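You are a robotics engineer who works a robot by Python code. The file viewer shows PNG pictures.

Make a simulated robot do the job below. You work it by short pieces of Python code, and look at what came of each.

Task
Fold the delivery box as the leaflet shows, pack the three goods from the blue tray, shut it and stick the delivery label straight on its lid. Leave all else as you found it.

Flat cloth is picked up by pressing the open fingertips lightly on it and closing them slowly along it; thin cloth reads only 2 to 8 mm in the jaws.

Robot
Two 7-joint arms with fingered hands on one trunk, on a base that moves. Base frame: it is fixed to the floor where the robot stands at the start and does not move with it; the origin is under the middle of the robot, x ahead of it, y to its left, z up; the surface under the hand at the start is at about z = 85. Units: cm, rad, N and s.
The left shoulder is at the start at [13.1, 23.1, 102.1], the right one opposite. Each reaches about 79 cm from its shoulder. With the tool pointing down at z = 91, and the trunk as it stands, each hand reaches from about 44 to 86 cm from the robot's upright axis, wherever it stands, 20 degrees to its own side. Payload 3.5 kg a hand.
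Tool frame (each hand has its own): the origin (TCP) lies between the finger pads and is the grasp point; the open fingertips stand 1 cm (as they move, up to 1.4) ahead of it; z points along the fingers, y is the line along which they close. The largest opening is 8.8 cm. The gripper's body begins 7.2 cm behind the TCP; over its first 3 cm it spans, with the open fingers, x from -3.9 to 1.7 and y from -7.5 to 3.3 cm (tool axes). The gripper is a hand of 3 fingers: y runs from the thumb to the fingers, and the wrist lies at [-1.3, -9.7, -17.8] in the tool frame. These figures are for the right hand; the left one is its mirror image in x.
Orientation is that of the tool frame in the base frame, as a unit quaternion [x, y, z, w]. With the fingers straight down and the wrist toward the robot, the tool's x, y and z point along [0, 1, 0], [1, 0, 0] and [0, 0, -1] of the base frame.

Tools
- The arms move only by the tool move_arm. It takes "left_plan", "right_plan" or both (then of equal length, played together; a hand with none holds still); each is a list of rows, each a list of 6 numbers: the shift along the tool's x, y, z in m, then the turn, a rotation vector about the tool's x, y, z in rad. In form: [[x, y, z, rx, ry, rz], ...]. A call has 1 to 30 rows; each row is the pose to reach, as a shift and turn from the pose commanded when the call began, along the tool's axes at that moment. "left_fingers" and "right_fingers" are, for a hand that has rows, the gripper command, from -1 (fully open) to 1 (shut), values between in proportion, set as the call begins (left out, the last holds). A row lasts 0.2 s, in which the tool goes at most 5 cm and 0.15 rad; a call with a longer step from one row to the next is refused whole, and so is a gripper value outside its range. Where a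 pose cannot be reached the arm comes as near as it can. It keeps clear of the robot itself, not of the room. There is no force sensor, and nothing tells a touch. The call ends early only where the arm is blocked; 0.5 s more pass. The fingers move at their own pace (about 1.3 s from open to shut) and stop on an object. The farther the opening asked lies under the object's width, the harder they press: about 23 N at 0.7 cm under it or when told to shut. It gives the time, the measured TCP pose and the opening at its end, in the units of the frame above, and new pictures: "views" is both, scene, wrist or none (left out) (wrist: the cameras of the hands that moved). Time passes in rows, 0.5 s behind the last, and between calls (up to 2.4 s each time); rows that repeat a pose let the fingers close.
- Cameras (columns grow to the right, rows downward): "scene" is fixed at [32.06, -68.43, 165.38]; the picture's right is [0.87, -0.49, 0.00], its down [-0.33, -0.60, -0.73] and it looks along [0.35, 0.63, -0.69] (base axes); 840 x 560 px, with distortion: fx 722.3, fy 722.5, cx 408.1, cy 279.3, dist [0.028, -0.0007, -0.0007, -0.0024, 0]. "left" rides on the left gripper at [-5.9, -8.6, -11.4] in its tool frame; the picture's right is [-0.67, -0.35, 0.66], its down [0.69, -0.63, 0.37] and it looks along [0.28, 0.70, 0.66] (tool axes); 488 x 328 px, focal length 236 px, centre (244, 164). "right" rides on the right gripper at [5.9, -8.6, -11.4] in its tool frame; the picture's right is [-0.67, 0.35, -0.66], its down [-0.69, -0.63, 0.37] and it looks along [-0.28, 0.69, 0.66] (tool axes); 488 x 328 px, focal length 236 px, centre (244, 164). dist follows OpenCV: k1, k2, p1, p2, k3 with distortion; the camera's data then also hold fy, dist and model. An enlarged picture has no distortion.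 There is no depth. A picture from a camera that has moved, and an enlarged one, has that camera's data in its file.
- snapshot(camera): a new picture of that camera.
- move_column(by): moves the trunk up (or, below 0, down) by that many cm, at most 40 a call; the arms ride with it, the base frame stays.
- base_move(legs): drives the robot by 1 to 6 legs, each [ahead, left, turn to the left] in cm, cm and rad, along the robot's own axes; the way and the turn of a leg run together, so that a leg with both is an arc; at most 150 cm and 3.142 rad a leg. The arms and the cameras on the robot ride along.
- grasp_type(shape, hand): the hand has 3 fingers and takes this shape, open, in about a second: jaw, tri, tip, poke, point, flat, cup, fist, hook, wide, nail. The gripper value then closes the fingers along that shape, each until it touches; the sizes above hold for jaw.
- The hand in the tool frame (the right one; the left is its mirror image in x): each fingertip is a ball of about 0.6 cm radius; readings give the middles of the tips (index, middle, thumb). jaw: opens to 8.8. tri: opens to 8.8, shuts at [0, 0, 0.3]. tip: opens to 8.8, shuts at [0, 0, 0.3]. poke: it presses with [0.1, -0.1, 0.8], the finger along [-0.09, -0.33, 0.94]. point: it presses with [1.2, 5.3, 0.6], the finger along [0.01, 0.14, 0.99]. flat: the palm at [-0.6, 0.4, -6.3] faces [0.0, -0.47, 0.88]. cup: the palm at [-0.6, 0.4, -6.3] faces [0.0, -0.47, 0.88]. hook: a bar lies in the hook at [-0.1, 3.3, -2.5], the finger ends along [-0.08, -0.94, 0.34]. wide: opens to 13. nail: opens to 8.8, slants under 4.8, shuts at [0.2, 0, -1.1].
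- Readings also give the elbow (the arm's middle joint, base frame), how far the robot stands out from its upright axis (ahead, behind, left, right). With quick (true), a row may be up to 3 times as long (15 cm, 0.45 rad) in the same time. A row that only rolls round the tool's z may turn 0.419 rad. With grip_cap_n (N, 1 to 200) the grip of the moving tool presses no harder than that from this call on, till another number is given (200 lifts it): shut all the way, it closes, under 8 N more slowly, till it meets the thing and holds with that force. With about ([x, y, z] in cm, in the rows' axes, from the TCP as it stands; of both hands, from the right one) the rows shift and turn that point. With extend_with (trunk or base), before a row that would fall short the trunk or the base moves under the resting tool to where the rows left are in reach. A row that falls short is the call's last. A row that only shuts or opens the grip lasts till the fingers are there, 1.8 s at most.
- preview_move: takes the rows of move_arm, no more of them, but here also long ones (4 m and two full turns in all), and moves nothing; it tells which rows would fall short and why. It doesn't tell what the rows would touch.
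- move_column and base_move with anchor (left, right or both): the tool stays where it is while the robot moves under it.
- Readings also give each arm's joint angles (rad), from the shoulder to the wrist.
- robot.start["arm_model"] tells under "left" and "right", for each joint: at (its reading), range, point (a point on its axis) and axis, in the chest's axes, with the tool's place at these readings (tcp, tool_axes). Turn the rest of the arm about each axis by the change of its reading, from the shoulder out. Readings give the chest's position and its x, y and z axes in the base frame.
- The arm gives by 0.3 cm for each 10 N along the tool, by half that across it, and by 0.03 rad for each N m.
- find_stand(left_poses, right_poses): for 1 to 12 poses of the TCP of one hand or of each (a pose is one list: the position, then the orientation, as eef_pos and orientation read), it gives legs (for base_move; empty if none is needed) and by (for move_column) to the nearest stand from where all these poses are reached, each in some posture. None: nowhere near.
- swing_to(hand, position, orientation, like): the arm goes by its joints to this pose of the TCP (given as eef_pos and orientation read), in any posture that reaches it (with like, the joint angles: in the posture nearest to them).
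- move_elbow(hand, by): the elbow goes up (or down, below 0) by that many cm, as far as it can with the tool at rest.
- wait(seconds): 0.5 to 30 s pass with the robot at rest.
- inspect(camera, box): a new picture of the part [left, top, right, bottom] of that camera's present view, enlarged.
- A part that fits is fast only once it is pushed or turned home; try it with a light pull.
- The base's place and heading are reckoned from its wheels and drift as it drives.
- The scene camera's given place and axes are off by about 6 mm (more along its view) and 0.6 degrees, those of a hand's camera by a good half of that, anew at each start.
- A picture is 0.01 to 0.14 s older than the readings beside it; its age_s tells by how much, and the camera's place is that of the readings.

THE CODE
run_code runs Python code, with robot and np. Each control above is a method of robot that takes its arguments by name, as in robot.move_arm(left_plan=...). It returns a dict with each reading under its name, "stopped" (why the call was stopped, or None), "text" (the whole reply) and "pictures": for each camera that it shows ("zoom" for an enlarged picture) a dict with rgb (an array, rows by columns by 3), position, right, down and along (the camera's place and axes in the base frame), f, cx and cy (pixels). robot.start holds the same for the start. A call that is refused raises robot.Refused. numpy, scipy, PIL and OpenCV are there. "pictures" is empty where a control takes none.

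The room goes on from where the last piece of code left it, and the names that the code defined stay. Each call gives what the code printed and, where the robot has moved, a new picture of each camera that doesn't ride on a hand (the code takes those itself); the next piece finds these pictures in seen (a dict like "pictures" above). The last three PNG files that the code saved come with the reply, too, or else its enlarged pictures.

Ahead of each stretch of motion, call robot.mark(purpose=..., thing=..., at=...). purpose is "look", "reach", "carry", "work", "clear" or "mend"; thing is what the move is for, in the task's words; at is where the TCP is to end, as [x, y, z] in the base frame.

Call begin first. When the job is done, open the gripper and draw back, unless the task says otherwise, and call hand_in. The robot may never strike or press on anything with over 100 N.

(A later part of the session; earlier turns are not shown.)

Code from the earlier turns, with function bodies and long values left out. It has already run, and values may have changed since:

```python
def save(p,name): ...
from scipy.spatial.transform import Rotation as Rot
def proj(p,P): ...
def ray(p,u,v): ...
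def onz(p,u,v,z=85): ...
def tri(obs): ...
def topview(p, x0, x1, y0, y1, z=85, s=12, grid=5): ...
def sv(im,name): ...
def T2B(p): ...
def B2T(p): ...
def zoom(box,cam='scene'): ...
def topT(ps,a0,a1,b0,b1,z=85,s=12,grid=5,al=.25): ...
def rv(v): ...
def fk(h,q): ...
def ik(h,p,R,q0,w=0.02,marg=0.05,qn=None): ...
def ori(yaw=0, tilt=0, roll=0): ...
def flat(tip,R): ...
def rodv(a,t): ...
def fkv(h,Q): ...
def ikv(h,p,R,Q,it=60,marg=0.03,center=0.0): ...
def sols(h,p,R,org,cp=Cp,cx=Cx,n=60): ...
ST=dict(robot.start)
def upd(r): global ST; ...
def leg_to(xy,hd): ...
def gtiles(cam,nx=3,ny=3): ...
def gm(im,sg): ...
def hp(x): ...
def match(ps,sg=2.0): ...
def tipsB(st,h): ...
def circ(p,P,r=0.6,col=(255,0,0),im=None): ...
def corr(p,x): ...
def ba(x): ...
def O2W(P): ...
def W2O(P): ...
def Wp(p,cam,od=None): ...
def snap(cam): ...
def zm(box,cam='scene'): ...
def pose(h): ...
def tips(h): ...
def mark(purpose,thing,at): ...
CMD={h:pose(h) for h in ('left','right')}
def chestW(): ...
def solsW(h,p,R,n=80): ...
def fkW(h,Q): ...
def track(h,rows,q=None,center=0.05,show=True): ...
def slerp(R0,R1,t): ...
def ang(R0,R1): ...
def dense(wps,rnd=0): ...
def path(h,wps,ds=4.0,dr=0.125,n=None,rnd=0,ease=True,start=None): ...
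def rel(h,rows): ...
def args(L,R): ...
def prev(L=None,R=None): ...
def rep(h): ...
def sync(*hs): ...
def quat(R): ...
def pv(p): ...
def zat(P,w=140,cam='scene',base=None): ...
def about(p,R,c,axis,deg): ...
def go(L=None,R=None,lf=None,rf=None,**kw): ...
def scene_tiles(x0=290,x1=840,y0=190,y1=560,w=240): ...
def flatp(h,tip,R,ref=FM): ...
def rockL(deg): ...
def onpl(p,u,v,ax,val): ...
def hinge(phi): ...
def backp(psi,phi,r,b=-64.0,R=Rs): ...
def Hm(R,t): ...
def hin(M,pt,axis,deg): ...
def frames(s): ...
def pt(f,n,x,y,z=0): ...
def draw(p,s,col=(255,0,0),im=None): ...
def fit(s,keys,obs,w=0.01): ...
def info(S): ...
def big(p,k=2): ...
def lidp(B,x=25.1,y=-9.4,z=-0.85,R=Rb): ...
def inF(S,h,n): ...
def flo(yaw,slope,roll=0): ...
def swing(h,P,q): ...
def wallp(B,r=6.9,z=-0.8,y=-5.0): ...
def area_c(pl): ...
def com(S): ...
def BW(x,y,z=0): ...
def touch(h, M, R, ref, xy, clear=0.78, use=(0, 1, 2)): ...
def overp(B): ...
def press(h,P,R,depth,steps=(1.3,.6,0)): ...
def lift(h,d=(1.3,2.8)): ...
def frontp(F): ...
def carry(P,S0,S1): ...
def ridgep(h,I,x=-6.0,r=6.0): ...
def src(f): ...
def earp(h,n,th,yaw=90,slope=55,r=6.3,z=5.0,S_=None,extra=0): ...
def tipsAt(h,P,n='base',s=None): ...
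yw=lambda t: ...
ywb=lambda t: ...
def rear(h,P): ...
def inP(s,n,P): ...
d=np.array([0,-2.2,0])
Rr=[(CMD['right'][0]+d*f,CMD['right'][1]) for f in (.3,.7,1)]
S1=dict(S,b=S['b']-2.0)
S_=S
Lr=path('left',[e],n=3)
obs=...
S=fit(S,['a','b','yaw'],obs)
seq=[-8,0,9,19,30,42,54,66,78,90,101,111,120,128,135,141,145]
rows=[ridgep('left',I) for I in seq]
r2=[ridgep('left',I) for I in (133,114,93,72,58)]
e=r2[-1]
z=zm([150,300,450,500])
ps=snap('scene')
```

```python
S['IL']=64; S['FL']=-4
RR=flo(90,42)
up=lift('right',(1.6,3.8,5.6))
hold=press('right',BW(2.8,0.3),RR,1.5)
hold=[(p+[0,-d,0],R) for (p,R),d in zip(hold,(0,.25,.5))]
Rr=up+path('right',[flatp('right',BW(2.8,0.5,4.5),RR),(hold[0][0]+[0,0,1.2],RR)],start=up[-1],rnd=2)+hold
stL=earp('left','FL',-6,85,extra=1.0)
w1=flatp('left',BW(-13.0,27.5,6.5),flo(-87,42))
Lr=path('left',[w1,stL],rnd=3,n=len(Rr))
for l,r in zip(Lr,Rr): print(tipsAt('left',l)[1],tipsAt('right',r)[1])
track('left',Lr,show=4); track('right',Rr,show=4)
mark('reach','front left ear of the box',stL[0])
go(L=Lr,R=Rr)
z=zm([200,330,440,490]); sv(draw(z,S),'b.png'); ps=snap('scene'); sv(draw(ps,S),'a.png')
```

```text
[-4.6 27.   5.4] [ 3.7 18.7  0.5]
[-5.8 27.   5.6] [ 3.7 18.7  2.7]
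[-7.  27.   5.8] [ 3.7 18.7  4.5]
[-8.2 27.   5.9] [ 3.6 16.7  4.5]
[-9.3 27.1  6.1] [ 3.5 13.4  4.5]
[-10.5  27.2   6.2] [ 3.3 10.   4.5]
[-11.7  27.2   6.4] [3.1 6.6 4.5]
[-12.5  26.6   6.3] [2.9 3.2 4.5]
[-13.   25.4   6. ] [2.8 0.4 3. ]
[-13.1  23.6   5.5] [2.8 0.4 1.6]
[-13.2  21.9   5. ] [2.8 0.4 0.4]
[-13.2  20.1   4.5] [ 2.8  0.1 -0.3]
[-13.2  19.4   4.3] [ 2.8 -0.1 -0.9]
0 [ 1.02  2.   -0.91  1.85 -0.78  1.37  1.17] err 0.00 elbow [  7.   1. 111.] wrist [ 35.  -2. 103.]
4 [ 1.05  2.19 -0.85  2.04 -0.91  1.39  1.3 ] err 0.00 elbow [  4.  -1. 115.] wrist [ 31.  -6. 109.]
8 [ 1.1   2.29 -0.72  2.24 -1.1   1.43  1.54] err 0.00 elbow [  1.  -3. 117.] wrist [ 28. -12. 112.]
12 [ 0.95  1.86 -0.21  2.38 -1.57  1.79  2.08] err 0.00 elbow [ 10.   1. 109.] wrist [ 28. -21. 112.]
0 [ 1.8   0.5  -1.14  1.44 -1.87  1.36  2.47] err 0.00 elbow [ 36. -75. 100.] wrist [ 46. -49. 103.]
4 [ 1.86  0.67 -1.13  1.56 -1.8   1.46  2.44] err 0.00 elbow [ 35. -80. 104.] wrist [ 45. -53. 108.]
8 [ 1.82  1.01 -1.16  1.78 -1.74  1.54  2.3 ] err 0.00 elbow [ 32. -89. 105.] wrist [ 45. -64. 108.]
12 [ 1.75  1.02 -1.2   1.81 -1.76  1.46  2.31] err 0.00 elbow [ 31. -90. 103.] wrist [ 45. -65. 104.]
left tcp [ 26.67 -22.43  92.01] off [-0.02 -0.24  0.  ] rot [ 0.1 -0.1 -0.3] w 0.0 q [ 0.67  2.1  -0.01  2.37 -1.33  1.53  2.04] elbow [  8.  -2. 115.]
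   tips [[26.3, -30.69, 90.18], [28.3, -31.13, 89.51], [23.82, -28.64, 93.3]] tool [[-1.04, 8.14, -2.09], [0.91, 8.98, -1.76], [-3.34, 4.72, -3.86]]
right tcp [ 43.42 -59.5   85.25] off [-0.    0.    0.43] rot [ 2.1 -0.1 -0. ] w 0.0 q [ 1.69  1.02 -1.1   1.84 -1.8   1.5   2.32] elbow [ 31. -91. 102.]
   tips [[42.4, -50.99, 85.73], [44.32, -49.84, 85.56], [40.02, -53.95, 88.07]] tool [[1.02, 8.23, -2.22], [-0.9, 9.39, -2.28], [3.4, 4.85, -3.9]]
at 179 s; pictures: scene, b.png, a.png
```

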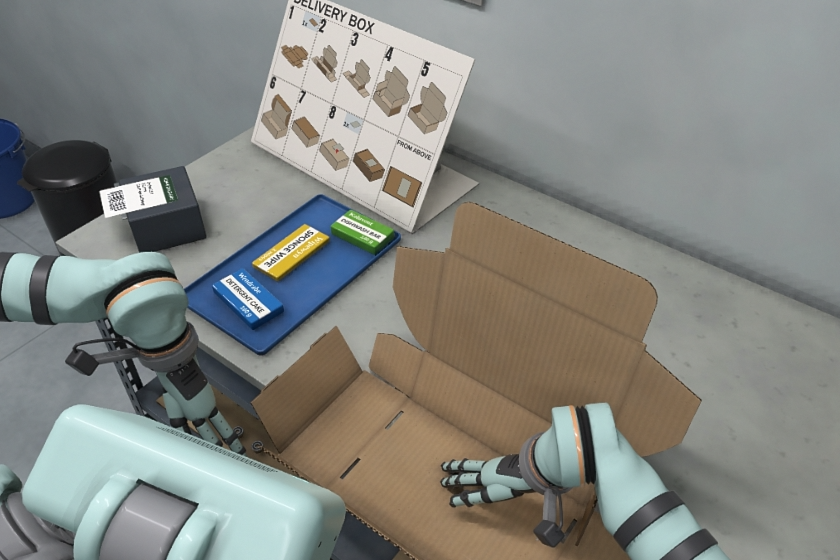

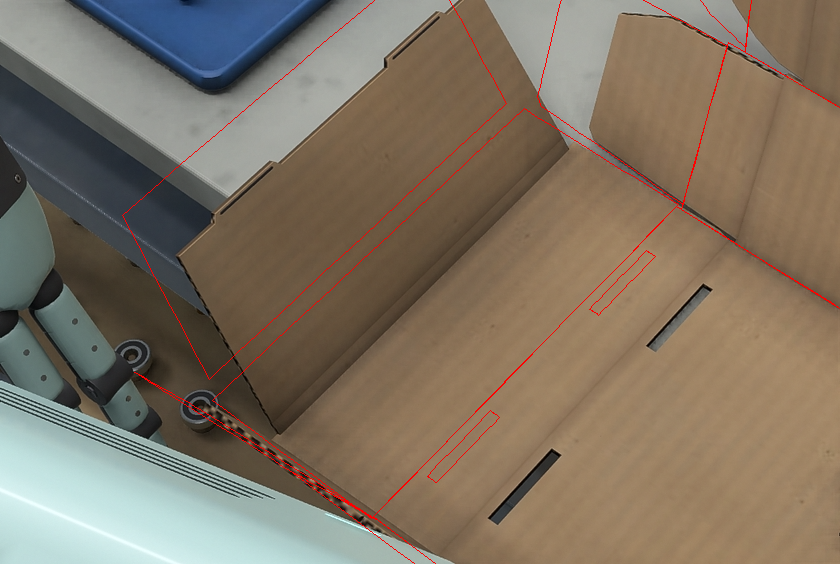

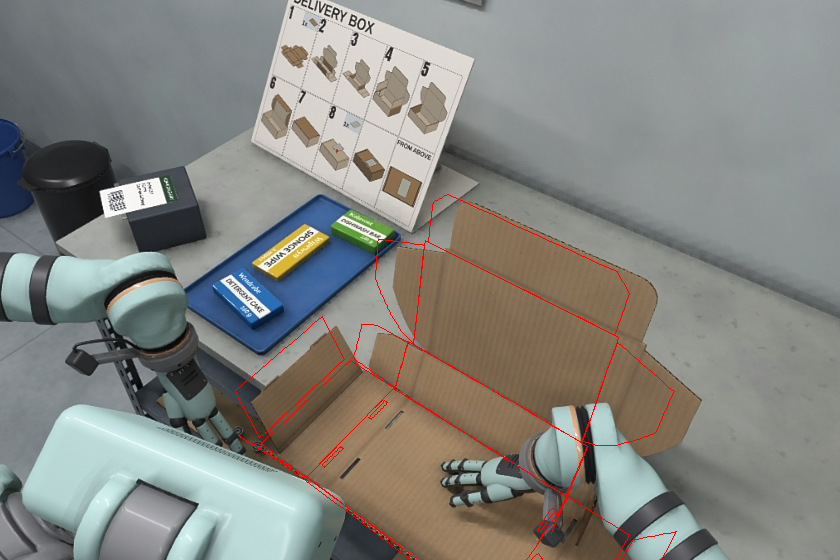

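```python
S['b']-=3
obs=[(z,'base',-2.85,12.97,557,452),(z,'base',-6.3,12.97,492,521),(z,'base',2.85,12.97,650,348),(z,'base',6.3,12.97,708,287),(z,'IL',-8.05,30,179,257),(z,'BL',14.8,21.5,619,14),(ps,'DR',30.3,-19.55,701,399),(ps,'DL',30.3,19.55,397,247),(z,'FL',-14.8,21.5,200,405)]
S=fit(S,['a','b','yaw','IL','B','D','BL','FL'],obs); info(S)
ths=[-4,8,24,42,61,80,100]
yw=lambda t: np.interp(t,[0,60,150],[85,90,108])
st=earp('left','FL',-6,85,extra=0.7)
er=[earp('left','FL',t,yw(t),S_=dict(S,F=np.interp(t,[0,40],[66.5,78]))) for t in ths]
for t,P in zip(ths,er): print(t,tipsAt('left',P).tolist())
rr=path('left',[st],n=2)+er
track('left',rr,show=2);
```

```text
{'a': 41.79, 'b': -53.03, 'yaw': 0.72, 'IL': 65.19, 'B': 61.64, 'D': 21.59, 'BL': -1.42, 'FL': -0.79} res mm [0.9 0.3 0.6 0.5 0.1 1.3 0.8 0.  0.2]
corner (-8.7, 13.6) [ 32.922 -39.536  85.17 ]
corner (-8.7, -13.6) [ 33.262 -66.733  85.17 ]
corner (8.7, 13.6) [ 50.321 -39.318  85.17 ]
corner (8.7, -13.6) [ 50.661 -66.516  85.17 ]
left in base [[-15.21, 22.53, 5.01], [-13.22, 22.06, 4.34], [-17.66, 24.61, 8.13]]
right in base [[0.64, 2.03, 0.56], [2.57, 3.15, 0.39], [-1.79, -0.9, 2.9]]
right in B [[5.36, 2.03, 7.36], [6.13, 3.15, 5.58], [6.27, -0.9, 10.6]]
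-4 [[-14.0, 20.1, 5.4], [-12.1, 19.6, 4.7], [-16.6, 21.8, 8.7]]
8 [[-12.3, 20.2, 5.4], [-10.4, 19.7, 4.7], [-14.9, 22.0, 8.7]]
24 [[-10.1, 20.0, 5.5], [-8.2, 19.4, 4.8], [-12.6, 21.8, 8.8]]
42 [[-7.9, 19.2, 5.6], [-6.0, 18.6, 4.9], [-10.4, 21.1, 8.9]]
61 [[-6.3, 17.8, 5.6], [-4.5, 17.1, 4.9], [-8.8, 19.7, 8.9]]
80 [[-5.3, 16.0, 5.7], [-3.5, 15.2, 5.0], [-7.6, 18.1, 9.0]]
100 [[-4.9, 13.9, 5.7], [-3.1, 13.0, 5.0], [-7.0, 16.2, 9.0]]
0 [ 0.4   2.12  0.25  2.34 -1.31  1.5   2.09] err 0.00 elbow [  8.  -2. 115.] wrist [ 28. -23. 112.]
2 [ 0.26  2.21  0.37  2.3  -1.23  1.41  2.11] err 0.00 elbow [  9.  -4. 118.] wrist [ 29. -24. 113.]
4 [ 0.03  2.33  0.49  2.13 -1.16  1.35  1.98] err 0.00 elbow [ 12.  -7. 119.] wrist [ 33. -24. 113.]
6 [-0.2   2.46  0.67  1.96 -1.1   1.33  1.89] err 0.00 elbow [ 15. -10. 120.] wrist [ 37. -27. 113.]
8 [-0.49  2.53  1.01  1.82 -1.2   1.43  1.83] err 0.00 elbow [ 20. -11. 118.] wrist [ 40. -31. 113.]
at 179 s; pictures: none, as the robot has not moved
```

```python
er2=[earp('left','FL',t,yw(t),S_=dict(S,F=F_)) for t,F_ in ((116,78),(132,76),(145,73),(153,70),(158,68))]
prev(rr+er2)
o=track('left',rr+er2,show=2,center=0.0);
print(ST['chest position'],ST['chest axes'])
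```

```text
left hand would fall short: row 11, 12, 13, 14 (row 11: joint 2 at its end (1 is at the shoulder); short by 0.9 cm and 0.017 rad; another posture of the arm reaches the last pose; with extend_with the robot looks for a place from which the rows are in reach)
left fingertips at the last pose, as now bent (base frame): [[49.4, -27.8, 90.5], [51.3, -28.2, 89.9], [46.8, -25.9, 93.7]]
0 [ 0.41  2.13  0.24  2.34 -1.31  1.49  2.09] err 0.00 elbow [  8.  -3. 116.] wrist [ 28. -23. 112.]
2 [ 0.28  2.23  0.33  2.3  -1.21  1.39  2.1 ] err 0.00 elbow [  9.  -5. 118.] wrist [ 29. -24. 113.]
4 [ 0.08  2.36  0.42  2.14 -1.11  1.32  1.95] err 0.00 elbow [ 11.  -7. 120.] wrist [ 33. -24. 113.]
6 [-0.12  2.52  0.55  1.96 -0.99  1.27  1.84] err 0.00 elbow [ 15. -11. 122.] wrist [ 37. -27. 113.]
8 [-0.48  2.54  1.    1.82 -1.2   1.43  1.83] err 0.00 elbow [ 19. -12. 118.] wrist [ 40. -31. 113.]
10 [-0.77  2.54  1.37  1.78 -1.4   1.54  1.88] err 2.34 elbow [ 22. -11. 115.] wrist [ 41. -33. 113.]
12 [-0.74  2.54  1.37  1.82 -1.38  1.5   1.92] err 3.84 elbow [ 22. -11. 115.] wrist [ 39. -34. 113.]
13 [-0.73  2.54  1.37  1.84 -1.37  1.49  1.94] err 3.78 elbow [ 22. -11. 116.] wrist [ 39. -34. 113.]
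[19.79, -47.09, 100.66] [[0.8698, 0.3684, -0.3281], [-0.3901, 0.9208, -0.0001], [0.3021, 0.1281, 0.9446]]
at 179 s; pictures: scene
```

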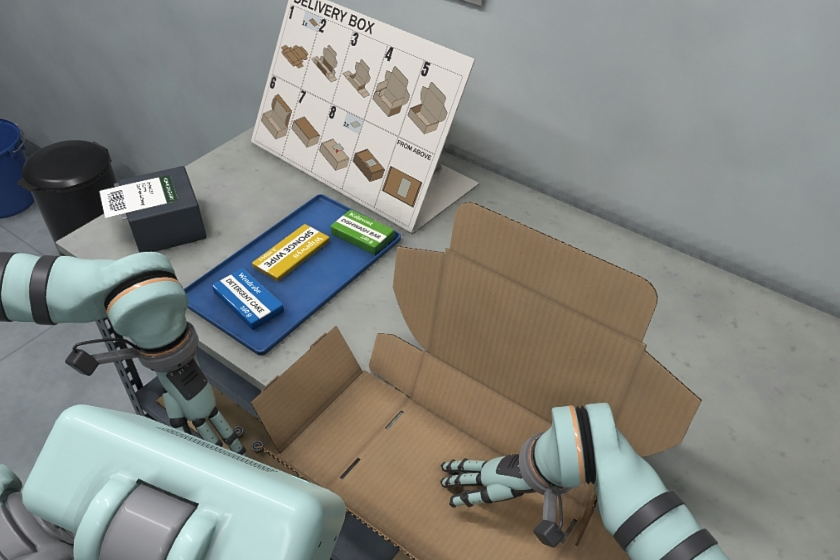

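```python
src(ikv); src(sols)
def selfm(h,P,q,dz,steps=30):
    # follow the self-motion so the elbow height changes by dz
    cp,cx=chestW(); q=np.array(q,float)[None]; p,R=cx.T@(P[0]-cp),cx.T@P[1]
    q,e,pts=ikv(h,p,R,q,it=10,center=0); z0=(pts[0]@cx.T+cp)[3][2]; out=[]
    for k in range(400):
        J=[]; 
        a=fkW(h,q[0])
        for j in range(7):
            d=q[0].copy(); d[j]+=1e-4; b=fkW(h,d); J.append(np.r_[(b[0]-a[0])/1e-4,20*Rot.from_matrix(b[1]@a[1].T).as_rotvec()/1e-4])
        nvec=np.linalg.svd(np.array(J).T)[2][-1]
        c=[ikv(h,p,R,q+s*0.03*nvec,it=4,center=0) for s in (1,-1)]
        zz=[(x[2][0]@cx.T+cp)[3][2] for x in c]; i=int(np.argmax(np.sign(dz)*np.array(zz))); q=c[i][0]
        if k%8==0: print(np.round(q[0],2),np.round((c[i][2][0]@cx.T+cp)[3],1))
        if abs(zz[i]-z0)>=abs(dz): break
    return q[0]
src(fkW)
```

```text
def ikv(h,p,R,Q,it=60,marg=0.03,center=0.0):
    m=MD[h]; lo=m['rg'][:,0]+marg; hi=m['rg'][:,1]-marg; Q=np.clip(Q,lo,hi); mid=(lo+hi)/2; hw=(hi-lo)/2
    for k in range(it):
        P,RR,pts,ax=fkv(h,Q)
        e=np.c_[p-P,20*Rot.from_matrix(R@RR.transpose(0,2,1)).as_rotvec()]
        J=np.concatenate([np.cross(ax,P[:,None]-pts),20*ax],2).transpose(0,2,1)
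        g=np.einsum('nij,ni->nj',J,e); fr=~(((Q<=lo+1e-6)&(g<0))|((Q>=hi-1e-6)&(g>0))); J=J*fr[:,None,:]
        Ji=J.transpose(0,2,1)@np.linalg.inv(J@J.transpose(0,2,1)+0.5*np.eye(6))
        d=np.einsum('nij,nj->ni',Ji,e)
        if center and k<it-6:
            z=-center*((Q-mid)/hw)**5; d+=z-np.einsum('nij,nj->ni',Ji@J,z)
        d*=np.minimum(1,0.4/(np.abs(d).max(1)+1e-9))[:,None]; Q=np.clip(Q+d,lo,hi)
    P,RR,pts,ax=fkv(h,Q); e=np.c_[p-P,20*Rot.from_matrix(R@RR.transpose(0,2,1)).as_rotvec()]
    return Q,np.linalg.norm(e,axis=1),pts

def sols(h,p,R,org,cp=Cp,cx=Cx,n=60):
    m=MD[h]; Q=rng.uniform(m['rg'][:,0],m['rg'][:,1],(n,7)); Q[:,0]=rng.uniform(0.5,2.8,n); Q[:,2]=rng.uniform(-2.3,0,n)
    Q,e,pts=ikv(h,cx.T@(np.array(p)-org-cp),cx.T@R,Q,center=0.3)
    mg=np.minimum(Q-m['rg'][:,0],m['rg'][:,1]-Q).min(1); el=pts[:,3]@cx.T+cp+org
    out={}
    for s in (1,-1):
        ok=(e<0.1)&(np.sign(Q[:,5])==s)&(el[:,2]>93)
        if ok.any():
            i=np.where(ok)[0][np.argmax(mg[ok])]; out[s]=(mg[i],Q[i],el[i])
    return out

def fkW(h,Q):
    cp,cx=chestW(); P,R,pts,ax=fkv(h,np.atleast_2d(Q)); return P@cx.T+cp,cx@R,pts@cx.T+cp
at 179 s; pictures: none, as the robot has not moved
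```

```python
def selfm(h,P,q,dz,show=8):
    cp,cx=chestW(); q=np.array(q,float)[None]; p,R=cx.T@(P[0]-cp),cx.T@P[1]
    q,e,pts=ikv(h,p,R,q,it=10,center=0); z0=(pts[0]@cx.T+cp)[3][2]
    for k in range(200):
        Pp,RRr,pts,ax=fkv(h,q); J=np.concatenate([np.cross(ax,Pp[:,None]-pts),20*ax],2).transpose(0,2,1)[0]
        nvec=np.linalg.svd(J)[2][-1]
        c=[ikv(h,p,R,q+s*0.04*nvec,it=4,center=0) for s in (1,-1)]
        zz=[(x[2][0]@cx.T+cp)[3][2] for x in c]; i=int(np.argmax(np.sign(dz)*np.array(zz))); q=c[i][0]
        if show and k%show==0: print(np.round(q[0],2),np.round((c[i][2][0]@cx.T+cp)[3],1))
        if abs(zz[i]-z0)>=abs(dz): break
    return q[0]
q=selfm('left',CMD['left'],ST['left_joint angles'],-10,4); print(q)
track('left',rr+er2,q=q,show=2,center=0.0);
```

```text
[ 0.63  2.08  0.02  2.35 -1.35  1.55  2.03] [  7.3  -1.6 114.3]
[ 0.59  2.01  0.09  2.35 -1.43  1.63  2.05] [  8.   -0.7 112.5]
[ 0.5   1.97  0.2   2.34 -1.46  1.67  2.05] [  8.4  -0.4 111.6]
[ 0.39  1.96  0.31  2.33 -1.48  1.69  2.05] [  8.5  -0.3 111.2]
[ 0.28  1.95  0.42  2.33 -1.49  1.7   2.05] [  8.6  -0.3 111. ]
[ 0.17  1.95  0.54  2.32 -1.5   1.7   2.05] [  8.6  -0.2 110.9]
[ 0.05  1.94  0.65  2.31 -1.51  1.71  2.05] [  8.6  -0.2 110.9]
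[-0.06  1.94  0.76  2.31 -1.51  1.71  2.05] [  8.6  -0.2 110.8]
[-0.18  1.94  0.87  2.3  -1.52  1.72  2.05] [  8.7  -0.2 110.7]
[-0.29  1.94  0.98  2.3  -1.53  1.72  2.05] [  8.7  -0.2 110.7]
[-0.41  1.94  1.09  2.29 -1.54  1.72  2.05] [  8.7  -0.2 110.7]
[-0.52  1.94  1.2   2.29 -1.55  1.72  2.05] [  8.7  -0.2 110.6]
[-0.64  1.94  1.31  2.29 -1.56  1.72  2.05] [  8.7  -0.2 110.6]
[-0.75  1.94  1.42  2.29 -1.57  1.73  2.05] [  8.7  -0.2 110.6]
[-0.87  1.94  1.53  2.29 -1.58  1.73  2.05] [  8.7  -0.2 110.6]
[-0.98  1.94  1.64  2.29 -1.59  1.73  2.05] [  8.7  -0.2 110.5]
[-1.1   1.94  1.75  2.29 -1.6   1.73  2.05] [  8.7  -0.2 110.5]
[-1.12  1.94  1.78  2.29 -1.6   1.73  2.05] [  8.7  -0.2 110.5]
[-1.12  1.94  1.78  2.29 -1.6   1.73  2.05] [  8.7  -0.2 110.5]
[-1.12  1.94  1.78  2.29 -1.6   1.73  2.05] [  8.7  -0.2 110.5]
[-1.12  1.94  1.78  2.29 -1.6   1.73  2.05] [  8.7  -0.2 110.5]
[-1.12  1.94  1.78  2.29 -1.6   1.73  2.05] [  8.7  -0.2 110.5]
[-1.12  1.94  1.78  2.29 -1.6   1.73  2.05] [  8.7  -0.2 110.5]
[-1.12  1.94  1.78  2.29 -1.6   1.73  2.05] [  8.7  -0.2 110.5]
[-1.12  1.94  1.78  2.29 -1.6   1.73  2.05] [  8.7  -0.2 110.5]
[-1.12  1.94  1.78  2.29 -1.6   1.73  2.05] [  8.7  -0.2 110.5]
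[-1.12  1.94  1.78  2.29 -1.6   1.73  2.05] [  8.7  -0.2 110.5]
[-1.12  1.94  1.78  2.29 -1.6   1.73  2.05] [  8.7  -0.2 110.5]
[-1.12  1.94  1.78  2.29 -1.6   1.73  2.05] [  8.7  -0.2 110.5]
[-1.12  1.94  1.78  2.29 -1.6   1.73  2.05] [  8.7  -0.2 110.5]
[-1.12  1.94  1.78  2.29 -1.6   1.73  2.05] [  8.7  -0.2 110.5]
[-1.12  1.94  1.78  2.29 -1.6   1.73  2.05] [  8.7  -0.2 110.5]
[-1.12  1.94  1.78  2.29 -1.6   1.73  2.05] [  8.7  -0.2 110.5]
[-1.12  1.94  1.78  2.29 -1.6   1.73  2.05] [  8.7  -0.2 110.5]
[-1.12  1.94  1.78  2.29 -1.6   1.73  2.05] [  8.7  -0.2 110.5]
[-1.12  1.94  1.78  2.29 -1.6   1.73  2.05] [  8.7  -0.2 110.5]
[-1.12  1.94  1.78  2.29 -1.6   1.73  2.05] [  8.7  -0.2 110.5]
[-1.12  1.94  1.78  2.29 -1.6   1.73  2.05] [  8.7  -0.2 110.5]
[-1.12  1.94  1.78  2.29 -1.6   1.73  2.05] [  8.7  -0.2 110.5]
[-1.12  1.94  1.78  2.29 -1.6   1.73  2.05] [  8.7  -0.2 110.5]
[-1.12  1.94  1.78  2.29 -1.6   1.73  2.05] [  8.7  -0.2 110.5]
[-1.12  1.94  1.78  2.29 -1.6   1.73  2.05] [  8.7  -0.2 110.5]
[-1.12  1.94  1.78  2.29 -1.6   1.73  2.05] [  8.7  -0.2 110.5]
[-1.12  1.94  1.78  2.29 -1.6   1.73  2.05] [  8.7  -0.2 110.5]
[-1.12  1.94  1.78  2.29 -1.6   1.73  2.05] [  8.7  -0.2 110.5]
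[-1.12  1.94  1.78  2.29 -1.6   1.73  2.05] [  8.7  -0.2 110.5]
[-1.12  1.94  1.78  2.29 -1.6   1.73  2.05] [  8.7  -0.2 110.5]
[-1.12  1.94  1.78  2.29 -1.6   1.73  2.05] [  8.7  -0.2 110.5]
[-1.12  1.94  1.78  2.29 -1.6   1.73  2.05] [  8.7  -0.2 110.5]
[-1.12  1.94  1.78  2.29 -1.6   1.73  2.05] [  8.7  -0.2 110.5]
[-1.122  1.94   1.778  2.287 -1.601  1.734  2.049]
0 [-1.11  1.98  1.79  2.29 -1.6   1.72  2.12] err 0.00 elbow [ 10.  -1. 111.] wrist [ 28. -23. 112.]
2 [-1.1   2.05  1.79  2.26 -1.61  1.73  2.16] err 0.00 elbow [ 12.  -1. 111.] wrist [ 29. -24. 113.]
4 [-1.11  2.15  1.77  2.1  -1.64  1.75  2.05] err 0.00 elbow [ 15.  -3. 111.] wrist [ 33. -24. 113.]
6 [-1.11  2.31  1.76  1.94 -1.67  1.77  1.98] err 0.00 elbow [ 19.  -5. 111.] wrist [ 37. -27. 113.]
8 [-1.08  2.47  1.75  1.82 -1.68  1.79  1.88] err 0.00 elbow [ 22.  -8. 111.] wrist [ 40. -31. 113.]
10 [-0.75  2.54  1.35  1.78 -1.39  1.53  1.88] err 2.37 elbow [ 22. -11. 115.] wrist [ 41. -33. 113.]
12 [-0.73  2.54  1.35  1.82 -1.37  1.49  1.92] err 3.87 elbow [ 22. -11. 116.] wrist [ 39. -34. 114.]
13 [-0.72  2.54  1.35  1.84 -1.36  1.48  1.94] err 3.82 elbow [ 22. -11. 116.] wrist [ 39. -34. 114.]
at 179 s; pictures: none, as the robot has not moved
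```

```python
def ikq(h,P,q,it=40,center=0.0):
    cp,cx=chestW(); q,e,pts=ikv(h,cx.T@(P[0]-cp),cx.T@P[1],np.array(q,float)[None],it=it,center=center); return q[0],e[0],pts[0]@cx.T+cp
stx=earp('left','FL',-6,85,extra=1.8)
q0=np.array(ST['left_joint angles'])
for g in ([1.3,1.75,-0.6,2.38,-1.6,1.8,2.1],[1.1,1.7,-0.4,2.38,-1.7,1.9,2.1],[1.0,1.8,-0.3,2.38,-1.6,1.8,2.1]):
    q,e,pts=ikq('left',stx,g); print(np.round(q,2),e,np.round(pts[3]))
    Q=np.linspace(q0,q,7); P,R_,_=fkW('left',Q); print([tipsAt('left',(P[i],R_[i]))[1].tolist() for i in range(7)])
    track('left',[st]+er+er2,q=q,show=4,center=0.0);
```

```text
[ 1.34  1.77 -0.55  2.45 -1.59  1.79  2.24] 2.042380110429136e-14 [ 13.   0. 108.]
[[-13.5, 22.1, 4.5], [-13.5, 22.1, 4.5], [-13.6, 21.8, 4.5], [-13.6, 21.4, 4.4], [-13.7, 20.8, 4.3], [-13.8, 20.1, 4.1], [-13.9, 19.3, 4.0]]
0 [ 1.36  1.74 -0.56  2.41 -1.63  1.84  2.21] err 0.00 elbow [ 13.  -0. 108.] wrist [ 28. -24. 112.]
4 [ 1.5   1.5  -0.72  2.15 -1.85  2.02  2.02] err 0.00 elbow [ 20.  -2. 105.] wrist [ 36. -25. 113.]
8 [ 1.69  1.18 -0.88  1.95 -1.98  2.1   1.88] err 0.00 elbow [ 28.  -9. 104.] wrist [ 41. -33. 113.]
12 [ 1.73  1.06 -0.9   1.99 -1.99  2.1   1.92] err 0.00 elbow [ 30. -12. 104.] wrist [ 39. -38. 113.]
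[ 1.16  1.7  -0.33  2.44 -1.67  1.9   2.23] 4.87450340329139e-14 [ 14.   0. 106.]
[[-13.5, 22.1, 4.5], [-13.6, 22.0, 4.5], [-13.7, 21.8, 4.4], [-13.8, 21.3, 4.3], [-13.9, 20.8, 4.2], [-13.9, 20.1, 4.1], [-13.9, 19.3, 4.0]]
0 [ 1.2   1.67 -0.36  2.4  -1.7   1.94  2.2 ] err 0.00 elbow [ 15.   0. 106.] wrist [ 28. -24. 112.]
4 [ 1.42  1.46 -0.61  2.15 -1.93  2.11  1.99] err 0.00 elbow [ 21.  -2. 104.] wrist [ 36. -25. 113.]
8 [ 1.65  1.15 -0.81  1.95 -2.05  2.17  1.85] err 0.00 elbow [ 28.  -9. 103.] wrist [ 41. -33. 113.]
12 [ 1.69  1.03 -0.83  1.99 -2.06  2.18  1.89] err 0.00 elbow [ 31. -12. 103.] wrist [ 39. -38. 113.]
[ 1.14  1.69 -0.31  2.44 -1.68  1.91  2.23] 2.344513815364019e-14 [ 14.   0. 106.]
[[-13.5, 22.1, 4.5], [-13.6, 22.0, 4.5], [-13.7, 21.8, 4.4], [-13.8, 21.4, 4.3], [-13.9, 20.8, 4.2], [-13.9, 20.1, 4.1], [-13.9, 19.3, 4.0]]
0 [ 1.19  1.66 -0.34  2.4  -1.71  1.95  2.2 ] err 0.00 elbow [ 15.   0. 106.] wrist [ 28. -24. 112.]
4 [ 1.42  1.45 -0.6   2.14 -1.93  2.12  1.99] err 0.00 elbow [ 21.  -2. 104.] wrist [ 36. -25. 113.]
8 [ 1.64  1.15 -0.81  1.95 -2.06  2.18  1.85] err 0.00 elbow [ 28.  -9. 103.] wrist [ 41. -33. 113.]
12 [ 1.69  1.03 -0.83  1.99 -2.07  2.18  1.89] err 0.00 elbow [ 31. -12. 103.] wrist [ 39. -38. 113.]
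at 179 s; pictures: none, as the robot has not moved
```

```python
q,e,pts=ikq('left',stx,[1.35,1.75,-0.6,2.38,-1.6,1.8,2.1])
mark('reach','front left ear of the box',stx[0])
swing('left',stx,q)
prev(er+er2)
```

```text
None
left tcp [ 25.8  -25.35  91.69] off [-0.04 -0.1  -0.  ] rot [ 0. -0.  0.] w 0.0 q [ 1.31  1.76 -0.5   2.46 -1.6   1.81  2.25] elbow [ 13.   0. 108.]
   tips [[25.59, -33.62, 89.86], [27.59, -34.02, 89.19], [23.07, -31.61, 92.99]] tool [[-1.04, 8.14, -2.09], [0.91, 8.98, -1.76], [-3.34, 4.72, -3.86]]
every row is in reach
left fingertips at the last pose, as now bent (base frame): [[49.3, -27.8, 90.5], [51.3, -28.2, 89.8], [46.8, -25.9, 93.7]]
at 181 s; pictures: scene
```

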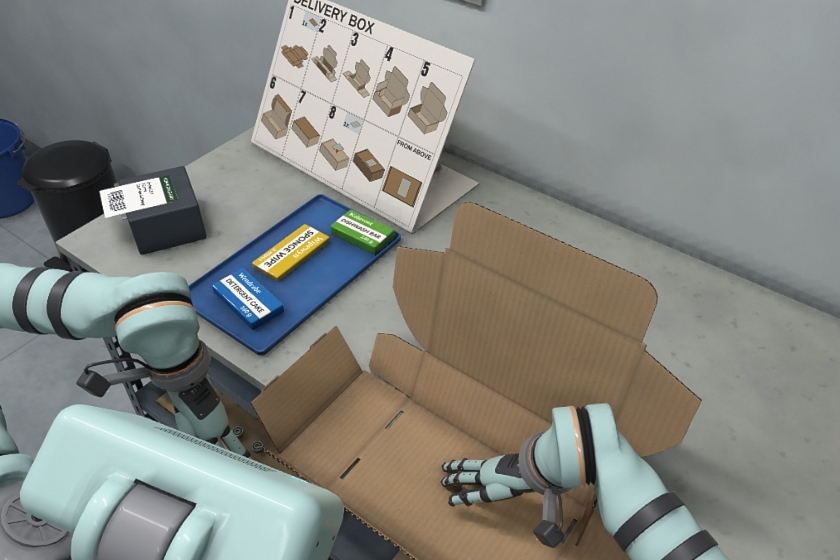

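```python
mark('work','front left ear of the box',er2[-1][0])
go(L=er+er2)
z=zm([260,380,470,520]); sv(draw(z,dict(S,FL=158,F=68)),'a.png')
pl=snap('left'); pr=snap('right'); S2=dict(S,FL=158,F=68)
sv(np.vstack([draw(pl,S2),draw(pr,S2)]),'b.png')
```

```text
left tcp [ 37.23 -37.82  92.49] off [-0.2  -0.04  0.13] rot [-0.   0.   0.4] w 0.0 q [ 1.73  1.06 -0.88  2.01 -2.    2.12  1.94] elbow [ 30. -11. 104.]
   tips [[34.02, -45.16, 90.57], [35.54, -46.51, 90.0], [32.3, -42.55, 93.8]] tool [[-0.93, 7.96, -1.88], [0.91, 8.98, -1.76], [-3.34, 4.72, -3.86]]
at 184 s; pictures: scene, a.png, b.png
```

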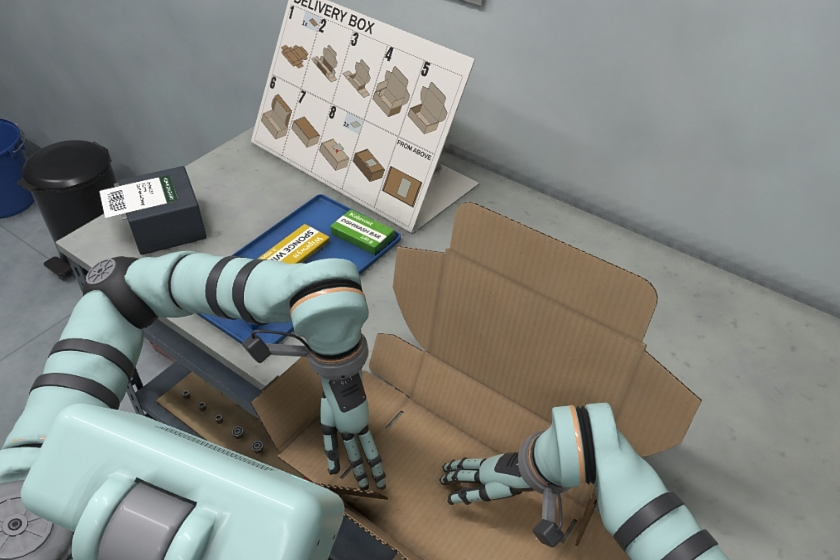

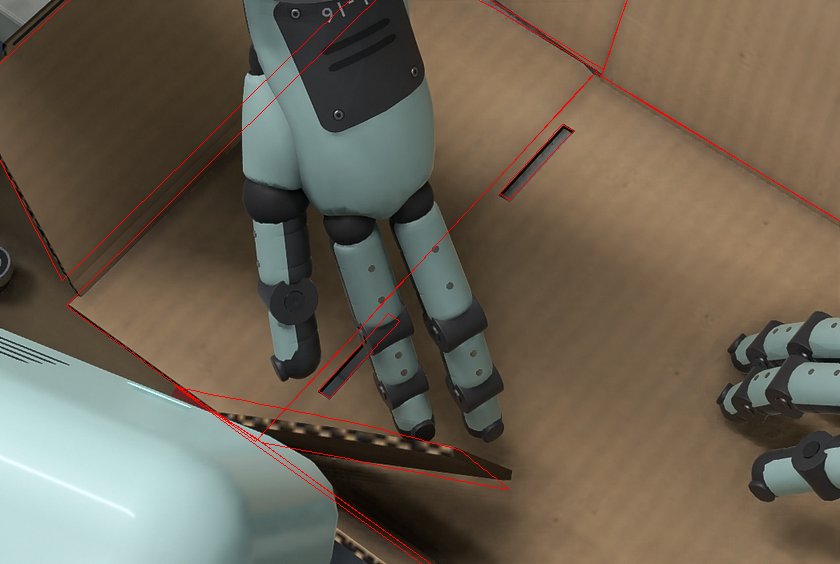

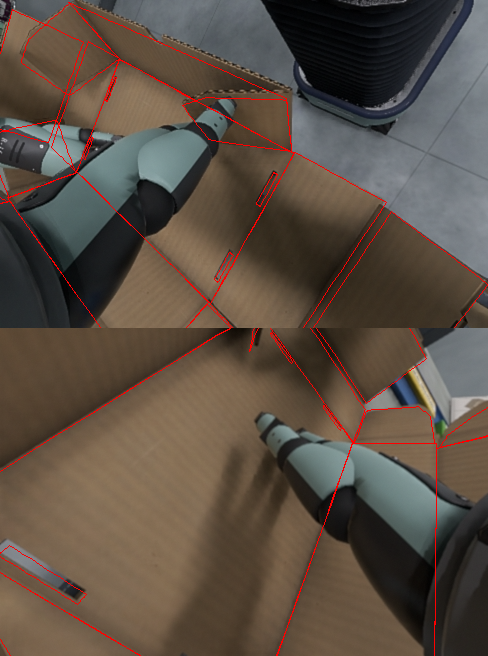

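```python
S['F']=64; S['B']=65; S['D']=17.5; S['BL']=-4
bk=[earp('left','FL',t,yw(t),z=z_) for t,z_ in ((142,5.2),(120,5.5),(97,6.0),(76,6.5))]
st=earp('left','BL',-5,82,extra=1.4)
w0=flatp('left',BW(-2.5,18.0,7.5),flo(-90,55)); w1=flatp('left',BW(4,20.5,9.8),flo(-88,55)); w2=flatp('left',BW(15.4,22.0,9.3),flo(-82,55))
ap=path('left',[w0,w1,w2,st],rnd=2.5,start=bk[-1])
for P in bk+ap: print(tipsAt('left',P).tolist())
ths=[-2,12,30,50,70,88,102]
er=[earp('left','BL',t,ywb(t),extra=np.interp(t,[0,60],[.5,0]),S_=dict(S,B=np.interp(t,[0,40],[65,76]))) for t in ths]
track('left',bk+ap+er,show=3);
mark('reach','back left ear of the box',st[0])
go(L=bk+ap)
pl=snap('left'); pr=snap('right'); S['FL']=76
sv(np.vstack([draw(pl,S),draw(pr,S)]),'b.png'); z=zm([240,300,480,460]); sv(draw(z,S),'a.png')
```

```text
[[-6.9, 9.3, 5.7], [-5.3, 8.1, 5.0], [-8.6, 11.9, 9.0]]
[[-6.2, 11.7, 6.2], [-4.5, 10.7, 5.5], [-8.2, 14.2, 9.5]]
[[-6.2, 14.2, 6.7], [-4.5, 13.3, 6.0], [-8.4, 16.5, 10.0]]
[[-7.0, 16.4, 7.1], [-5.2, 15.6, 6.4], [-9.3, 18.5, 10.4]]
[[-5.2, 17.8, 7.8], [-3.4, 17.1, 7.2], [-7.6, 19.9, 11.1]]
[[-1.9, 19.5, 9.1], [-0.0, 18.9, 8.4], [-4.3, 21.5, 12.4]]
[[1.7, 20.8, 10.2], [3.6, 20.2, 9.5], [-0.8, 22.7, 13.5]]
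[[5.7, 21.5, 10.4], [7.6, 20.9, 9.7], [3.2, 23.3, 13.7]]
[[9.8, 21.9, 10.2], [11.7, 21.4, 9.5], [7.2, 23.7, 13.5]]
[[13.3, 21.7, 8.9], [15.2, 21.3, 8.2], [10.6, 23.4, 12.1]]
[[13.6, 20.1, 5.4], [15.5, 19.7, 4.8], [10.9, 21.7, 8.7]]
[[13.6, 19.4, 4.1], [15.5, 19.0, 3.4], [10.9, 21.0, 7.4]]
0 [ 1.75  1.11 -0.92  1.98 -1.96  2.08  1.91] err 0.00 elbow [ 29. -10. 105.] wrist [ 39. -36. 113.]
3 [ 1.72  1.41 -0.91  2.08 -1.83  2.01  1.99] err 0.00 elbow [ 23.  -4. 107.] wrist [ 37. -28. 114.]
6 [ 1.9   1.38 -1.12  1.68 -1.89  2.1   1.7 ] err 0.00 elbow [ 24.  -6. 109.] wrist [ 45. -23. 117.]
9 [ 2.02  1.1  -1.35  1.09 -1.91  2.06  1.49] err 0.00 elbow [ 29. -13. 110.] wrist [ 56. -22. 116.]
12 [ 1.94  1.12 -1.36  1.25 -1.84  1.89  1.68] err 0.00 elbow [ 29. -12. 108.] wrist [ 55. -24. 112.]
15 [ 1.94  1.27 -1.34  1.6  -1.78  1.84  1.83] err 0.00 elbow [ 26.  -8. 109.] wrist [ 49. -26. 112.]
18 [ 1.98  1.25 -1.31  1.77 -1.76  1.82  2.02] err 0.00 elbow [ 27.  -9. 110.] wrist [ 45. -31. 113.]
left tcp [ 54.87 -24.96  91.04] off [ 0.    0.33 -0.07] rot [-0.3 -0.2 -0.2] w 8.06 q [ 1.78  1.05 -1.04  1.22 -2.14  2.09  1.59] elbow [ 31. -12. 104.]
   tips [[55.07, -33.19, 89.31], [57.08, -33.54, 88.59], [52.45, -31.34, 92.37]] tool [[-1.03, 8.08, -2.12], [0.91, 8.98, -1.76], [-3.34, 4.72, -3.86]]
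at 187 s; pictures: scene, b.png, a.png
```

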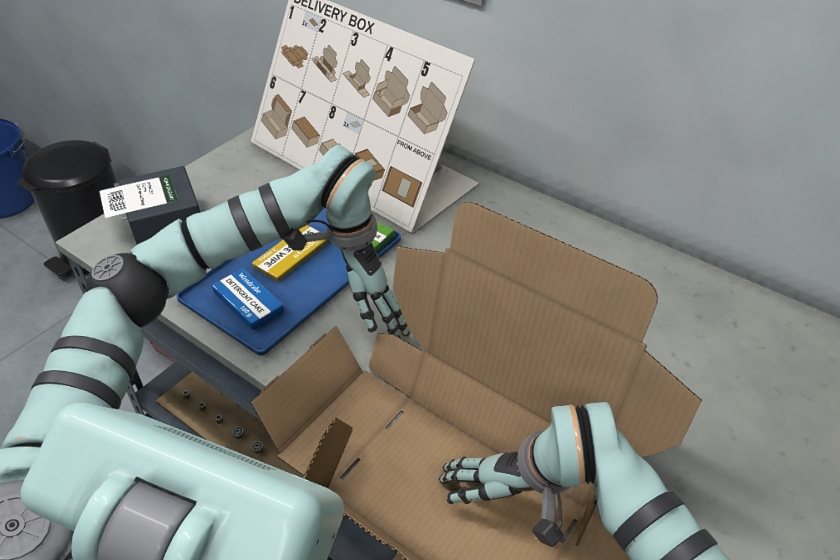

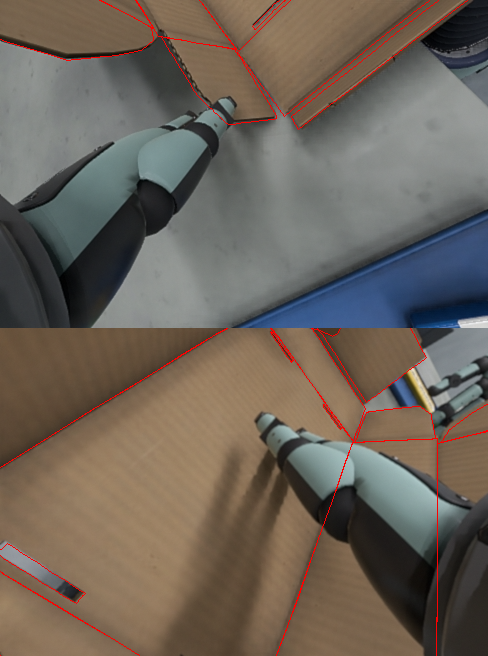

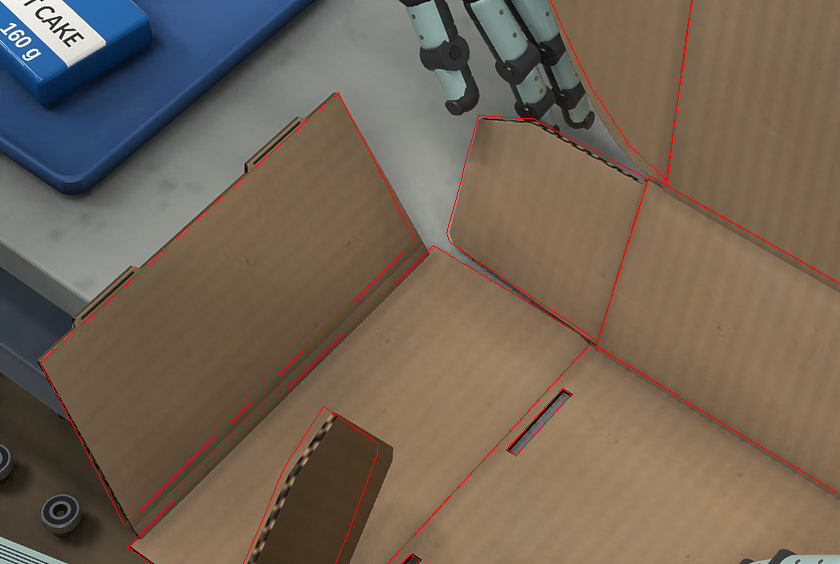

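```python
S=fit(S,['F','FL'],[(z,'FL',-14.8,21.5,334,413),(z,'FL',-9.25,21.5,392,448)])
mark('work','back left ear of the box',earp('left','BL',157,70)[0])
go(L=er)
ps=snap('scene'); z=zm([300,300,540,460]); S2=dict(S,BL=102,B=80); sv(draw(z,S2),'a.png'); sv(draw(ps,S2),'b.png')
```

```text
{'F': 62.96, 'FL': 80.22} res mm [0.5 0.5]
left tcp [ 43.82 -31.58  92.72] off [ 0.03 -0.09 -0.03] rot [-0.1  0.  -0.1] w 8.06 q [ 1.7   1.16 -0.9   1.78 -2.07  2.13  1.94] elbow [ 29.  -9. 104.]
   tips [[43.17, -39.79, 90.97], [45.01, -40.11, 90.08], [40.76, -37.68, 94.04]] tool [[-1.03, 8.08, -2.12], [0.8, 8.85, -1.51], [-3.34, 4.72, -3.86]]
at 190 s; pictures: scene, a.png, b.png
```

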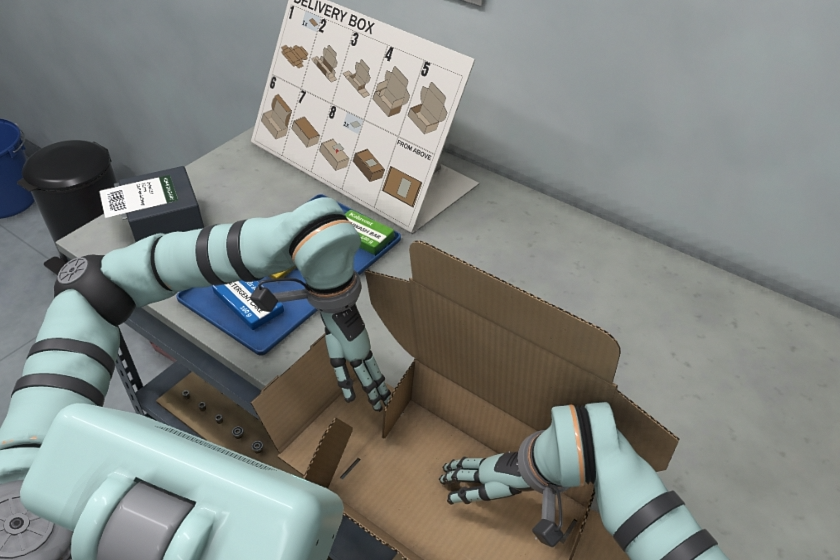

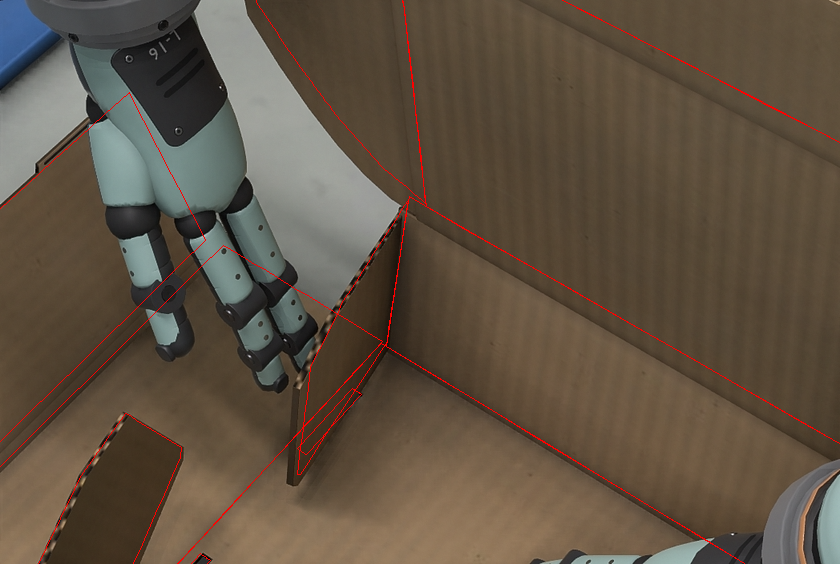

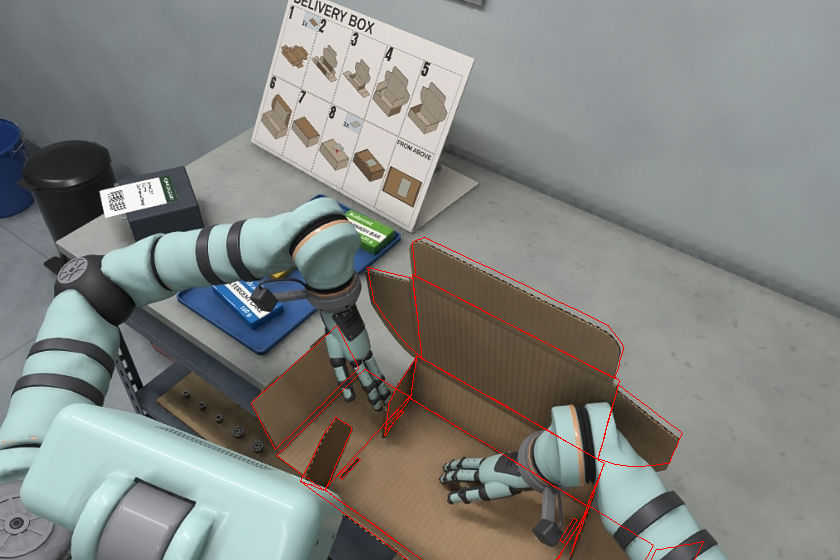

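```python
er=[earp('left','BL',t,y,S_=dict(S,B=B)) for t,B,y in ((114,82,83),(128,80,77),(141,77,73),(151,74,71),(158,71,70))]
go(L=er)
z=zm([300,300,540,460]); sv(draw(z,dict(S,BL=158,B=68)),'a.png')
S['B']=65
bk=[earp('left','BL',t,y,S_=S,z=z_) for t,y,z_ in ((144,71,5.2),(122,74,5.6),(98,78,6.0),(76,82,6.6))]
bk.append(flatp('left',BW(3.6,18.2,9.0),flo(-85,50))); bk.append(flatp('left',BW(1.5,21.0,10.3),flo(-85,44)))
mark('clear','back left ear of the box',bk[-1][0])
go(L=bk)
z=zm([240,300,480,460]); S['BL']=80; sv(draw(z,S),'b.png'); ps=snap('scene'); sv(draw(ps,S),'c.png')
```

```text
left tcp [ 45.1  -37.2   93.03] off [0.1  0.08 0.07] rot [-0.3 -0.  -0.3] w 8.06 q [ 1.76  0.99 -0.91  1.7  -2.19  2.14  2.31] elbow [ 32. -14. 104.]
   tips [[47.0, -45.17, 91.2], [49.17, -45.49, 90.92], [44.05, -43.94, 94.37]] tool [[-1.0, 8.09, -2.01], [0.92, 9.16, -2.23], [-3.34, 4.72, -3.86]]
left tcp [ 41.42 -23.09  96.28] off [ 0.09  0.02 -0.07] rot [ 0.  -0.2 -0.3] w 8.06 q [ 1.52  1.47 -0.69  1.8  -1.8   2.04  1.78] elbow [ 21.  -3. 105.]
   tips [[41.11, -31.47, 95.99], [43.05, -31.97, 95.55], [38.54, -28.94, 98.68]] tool [[-1.0, 8.09, -2.01], [0.89, 8.84, -1.76], [-3.34, 4.72, -3.86]]
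at 193 s; pictures: scene, a.png, b.png, c.png
```

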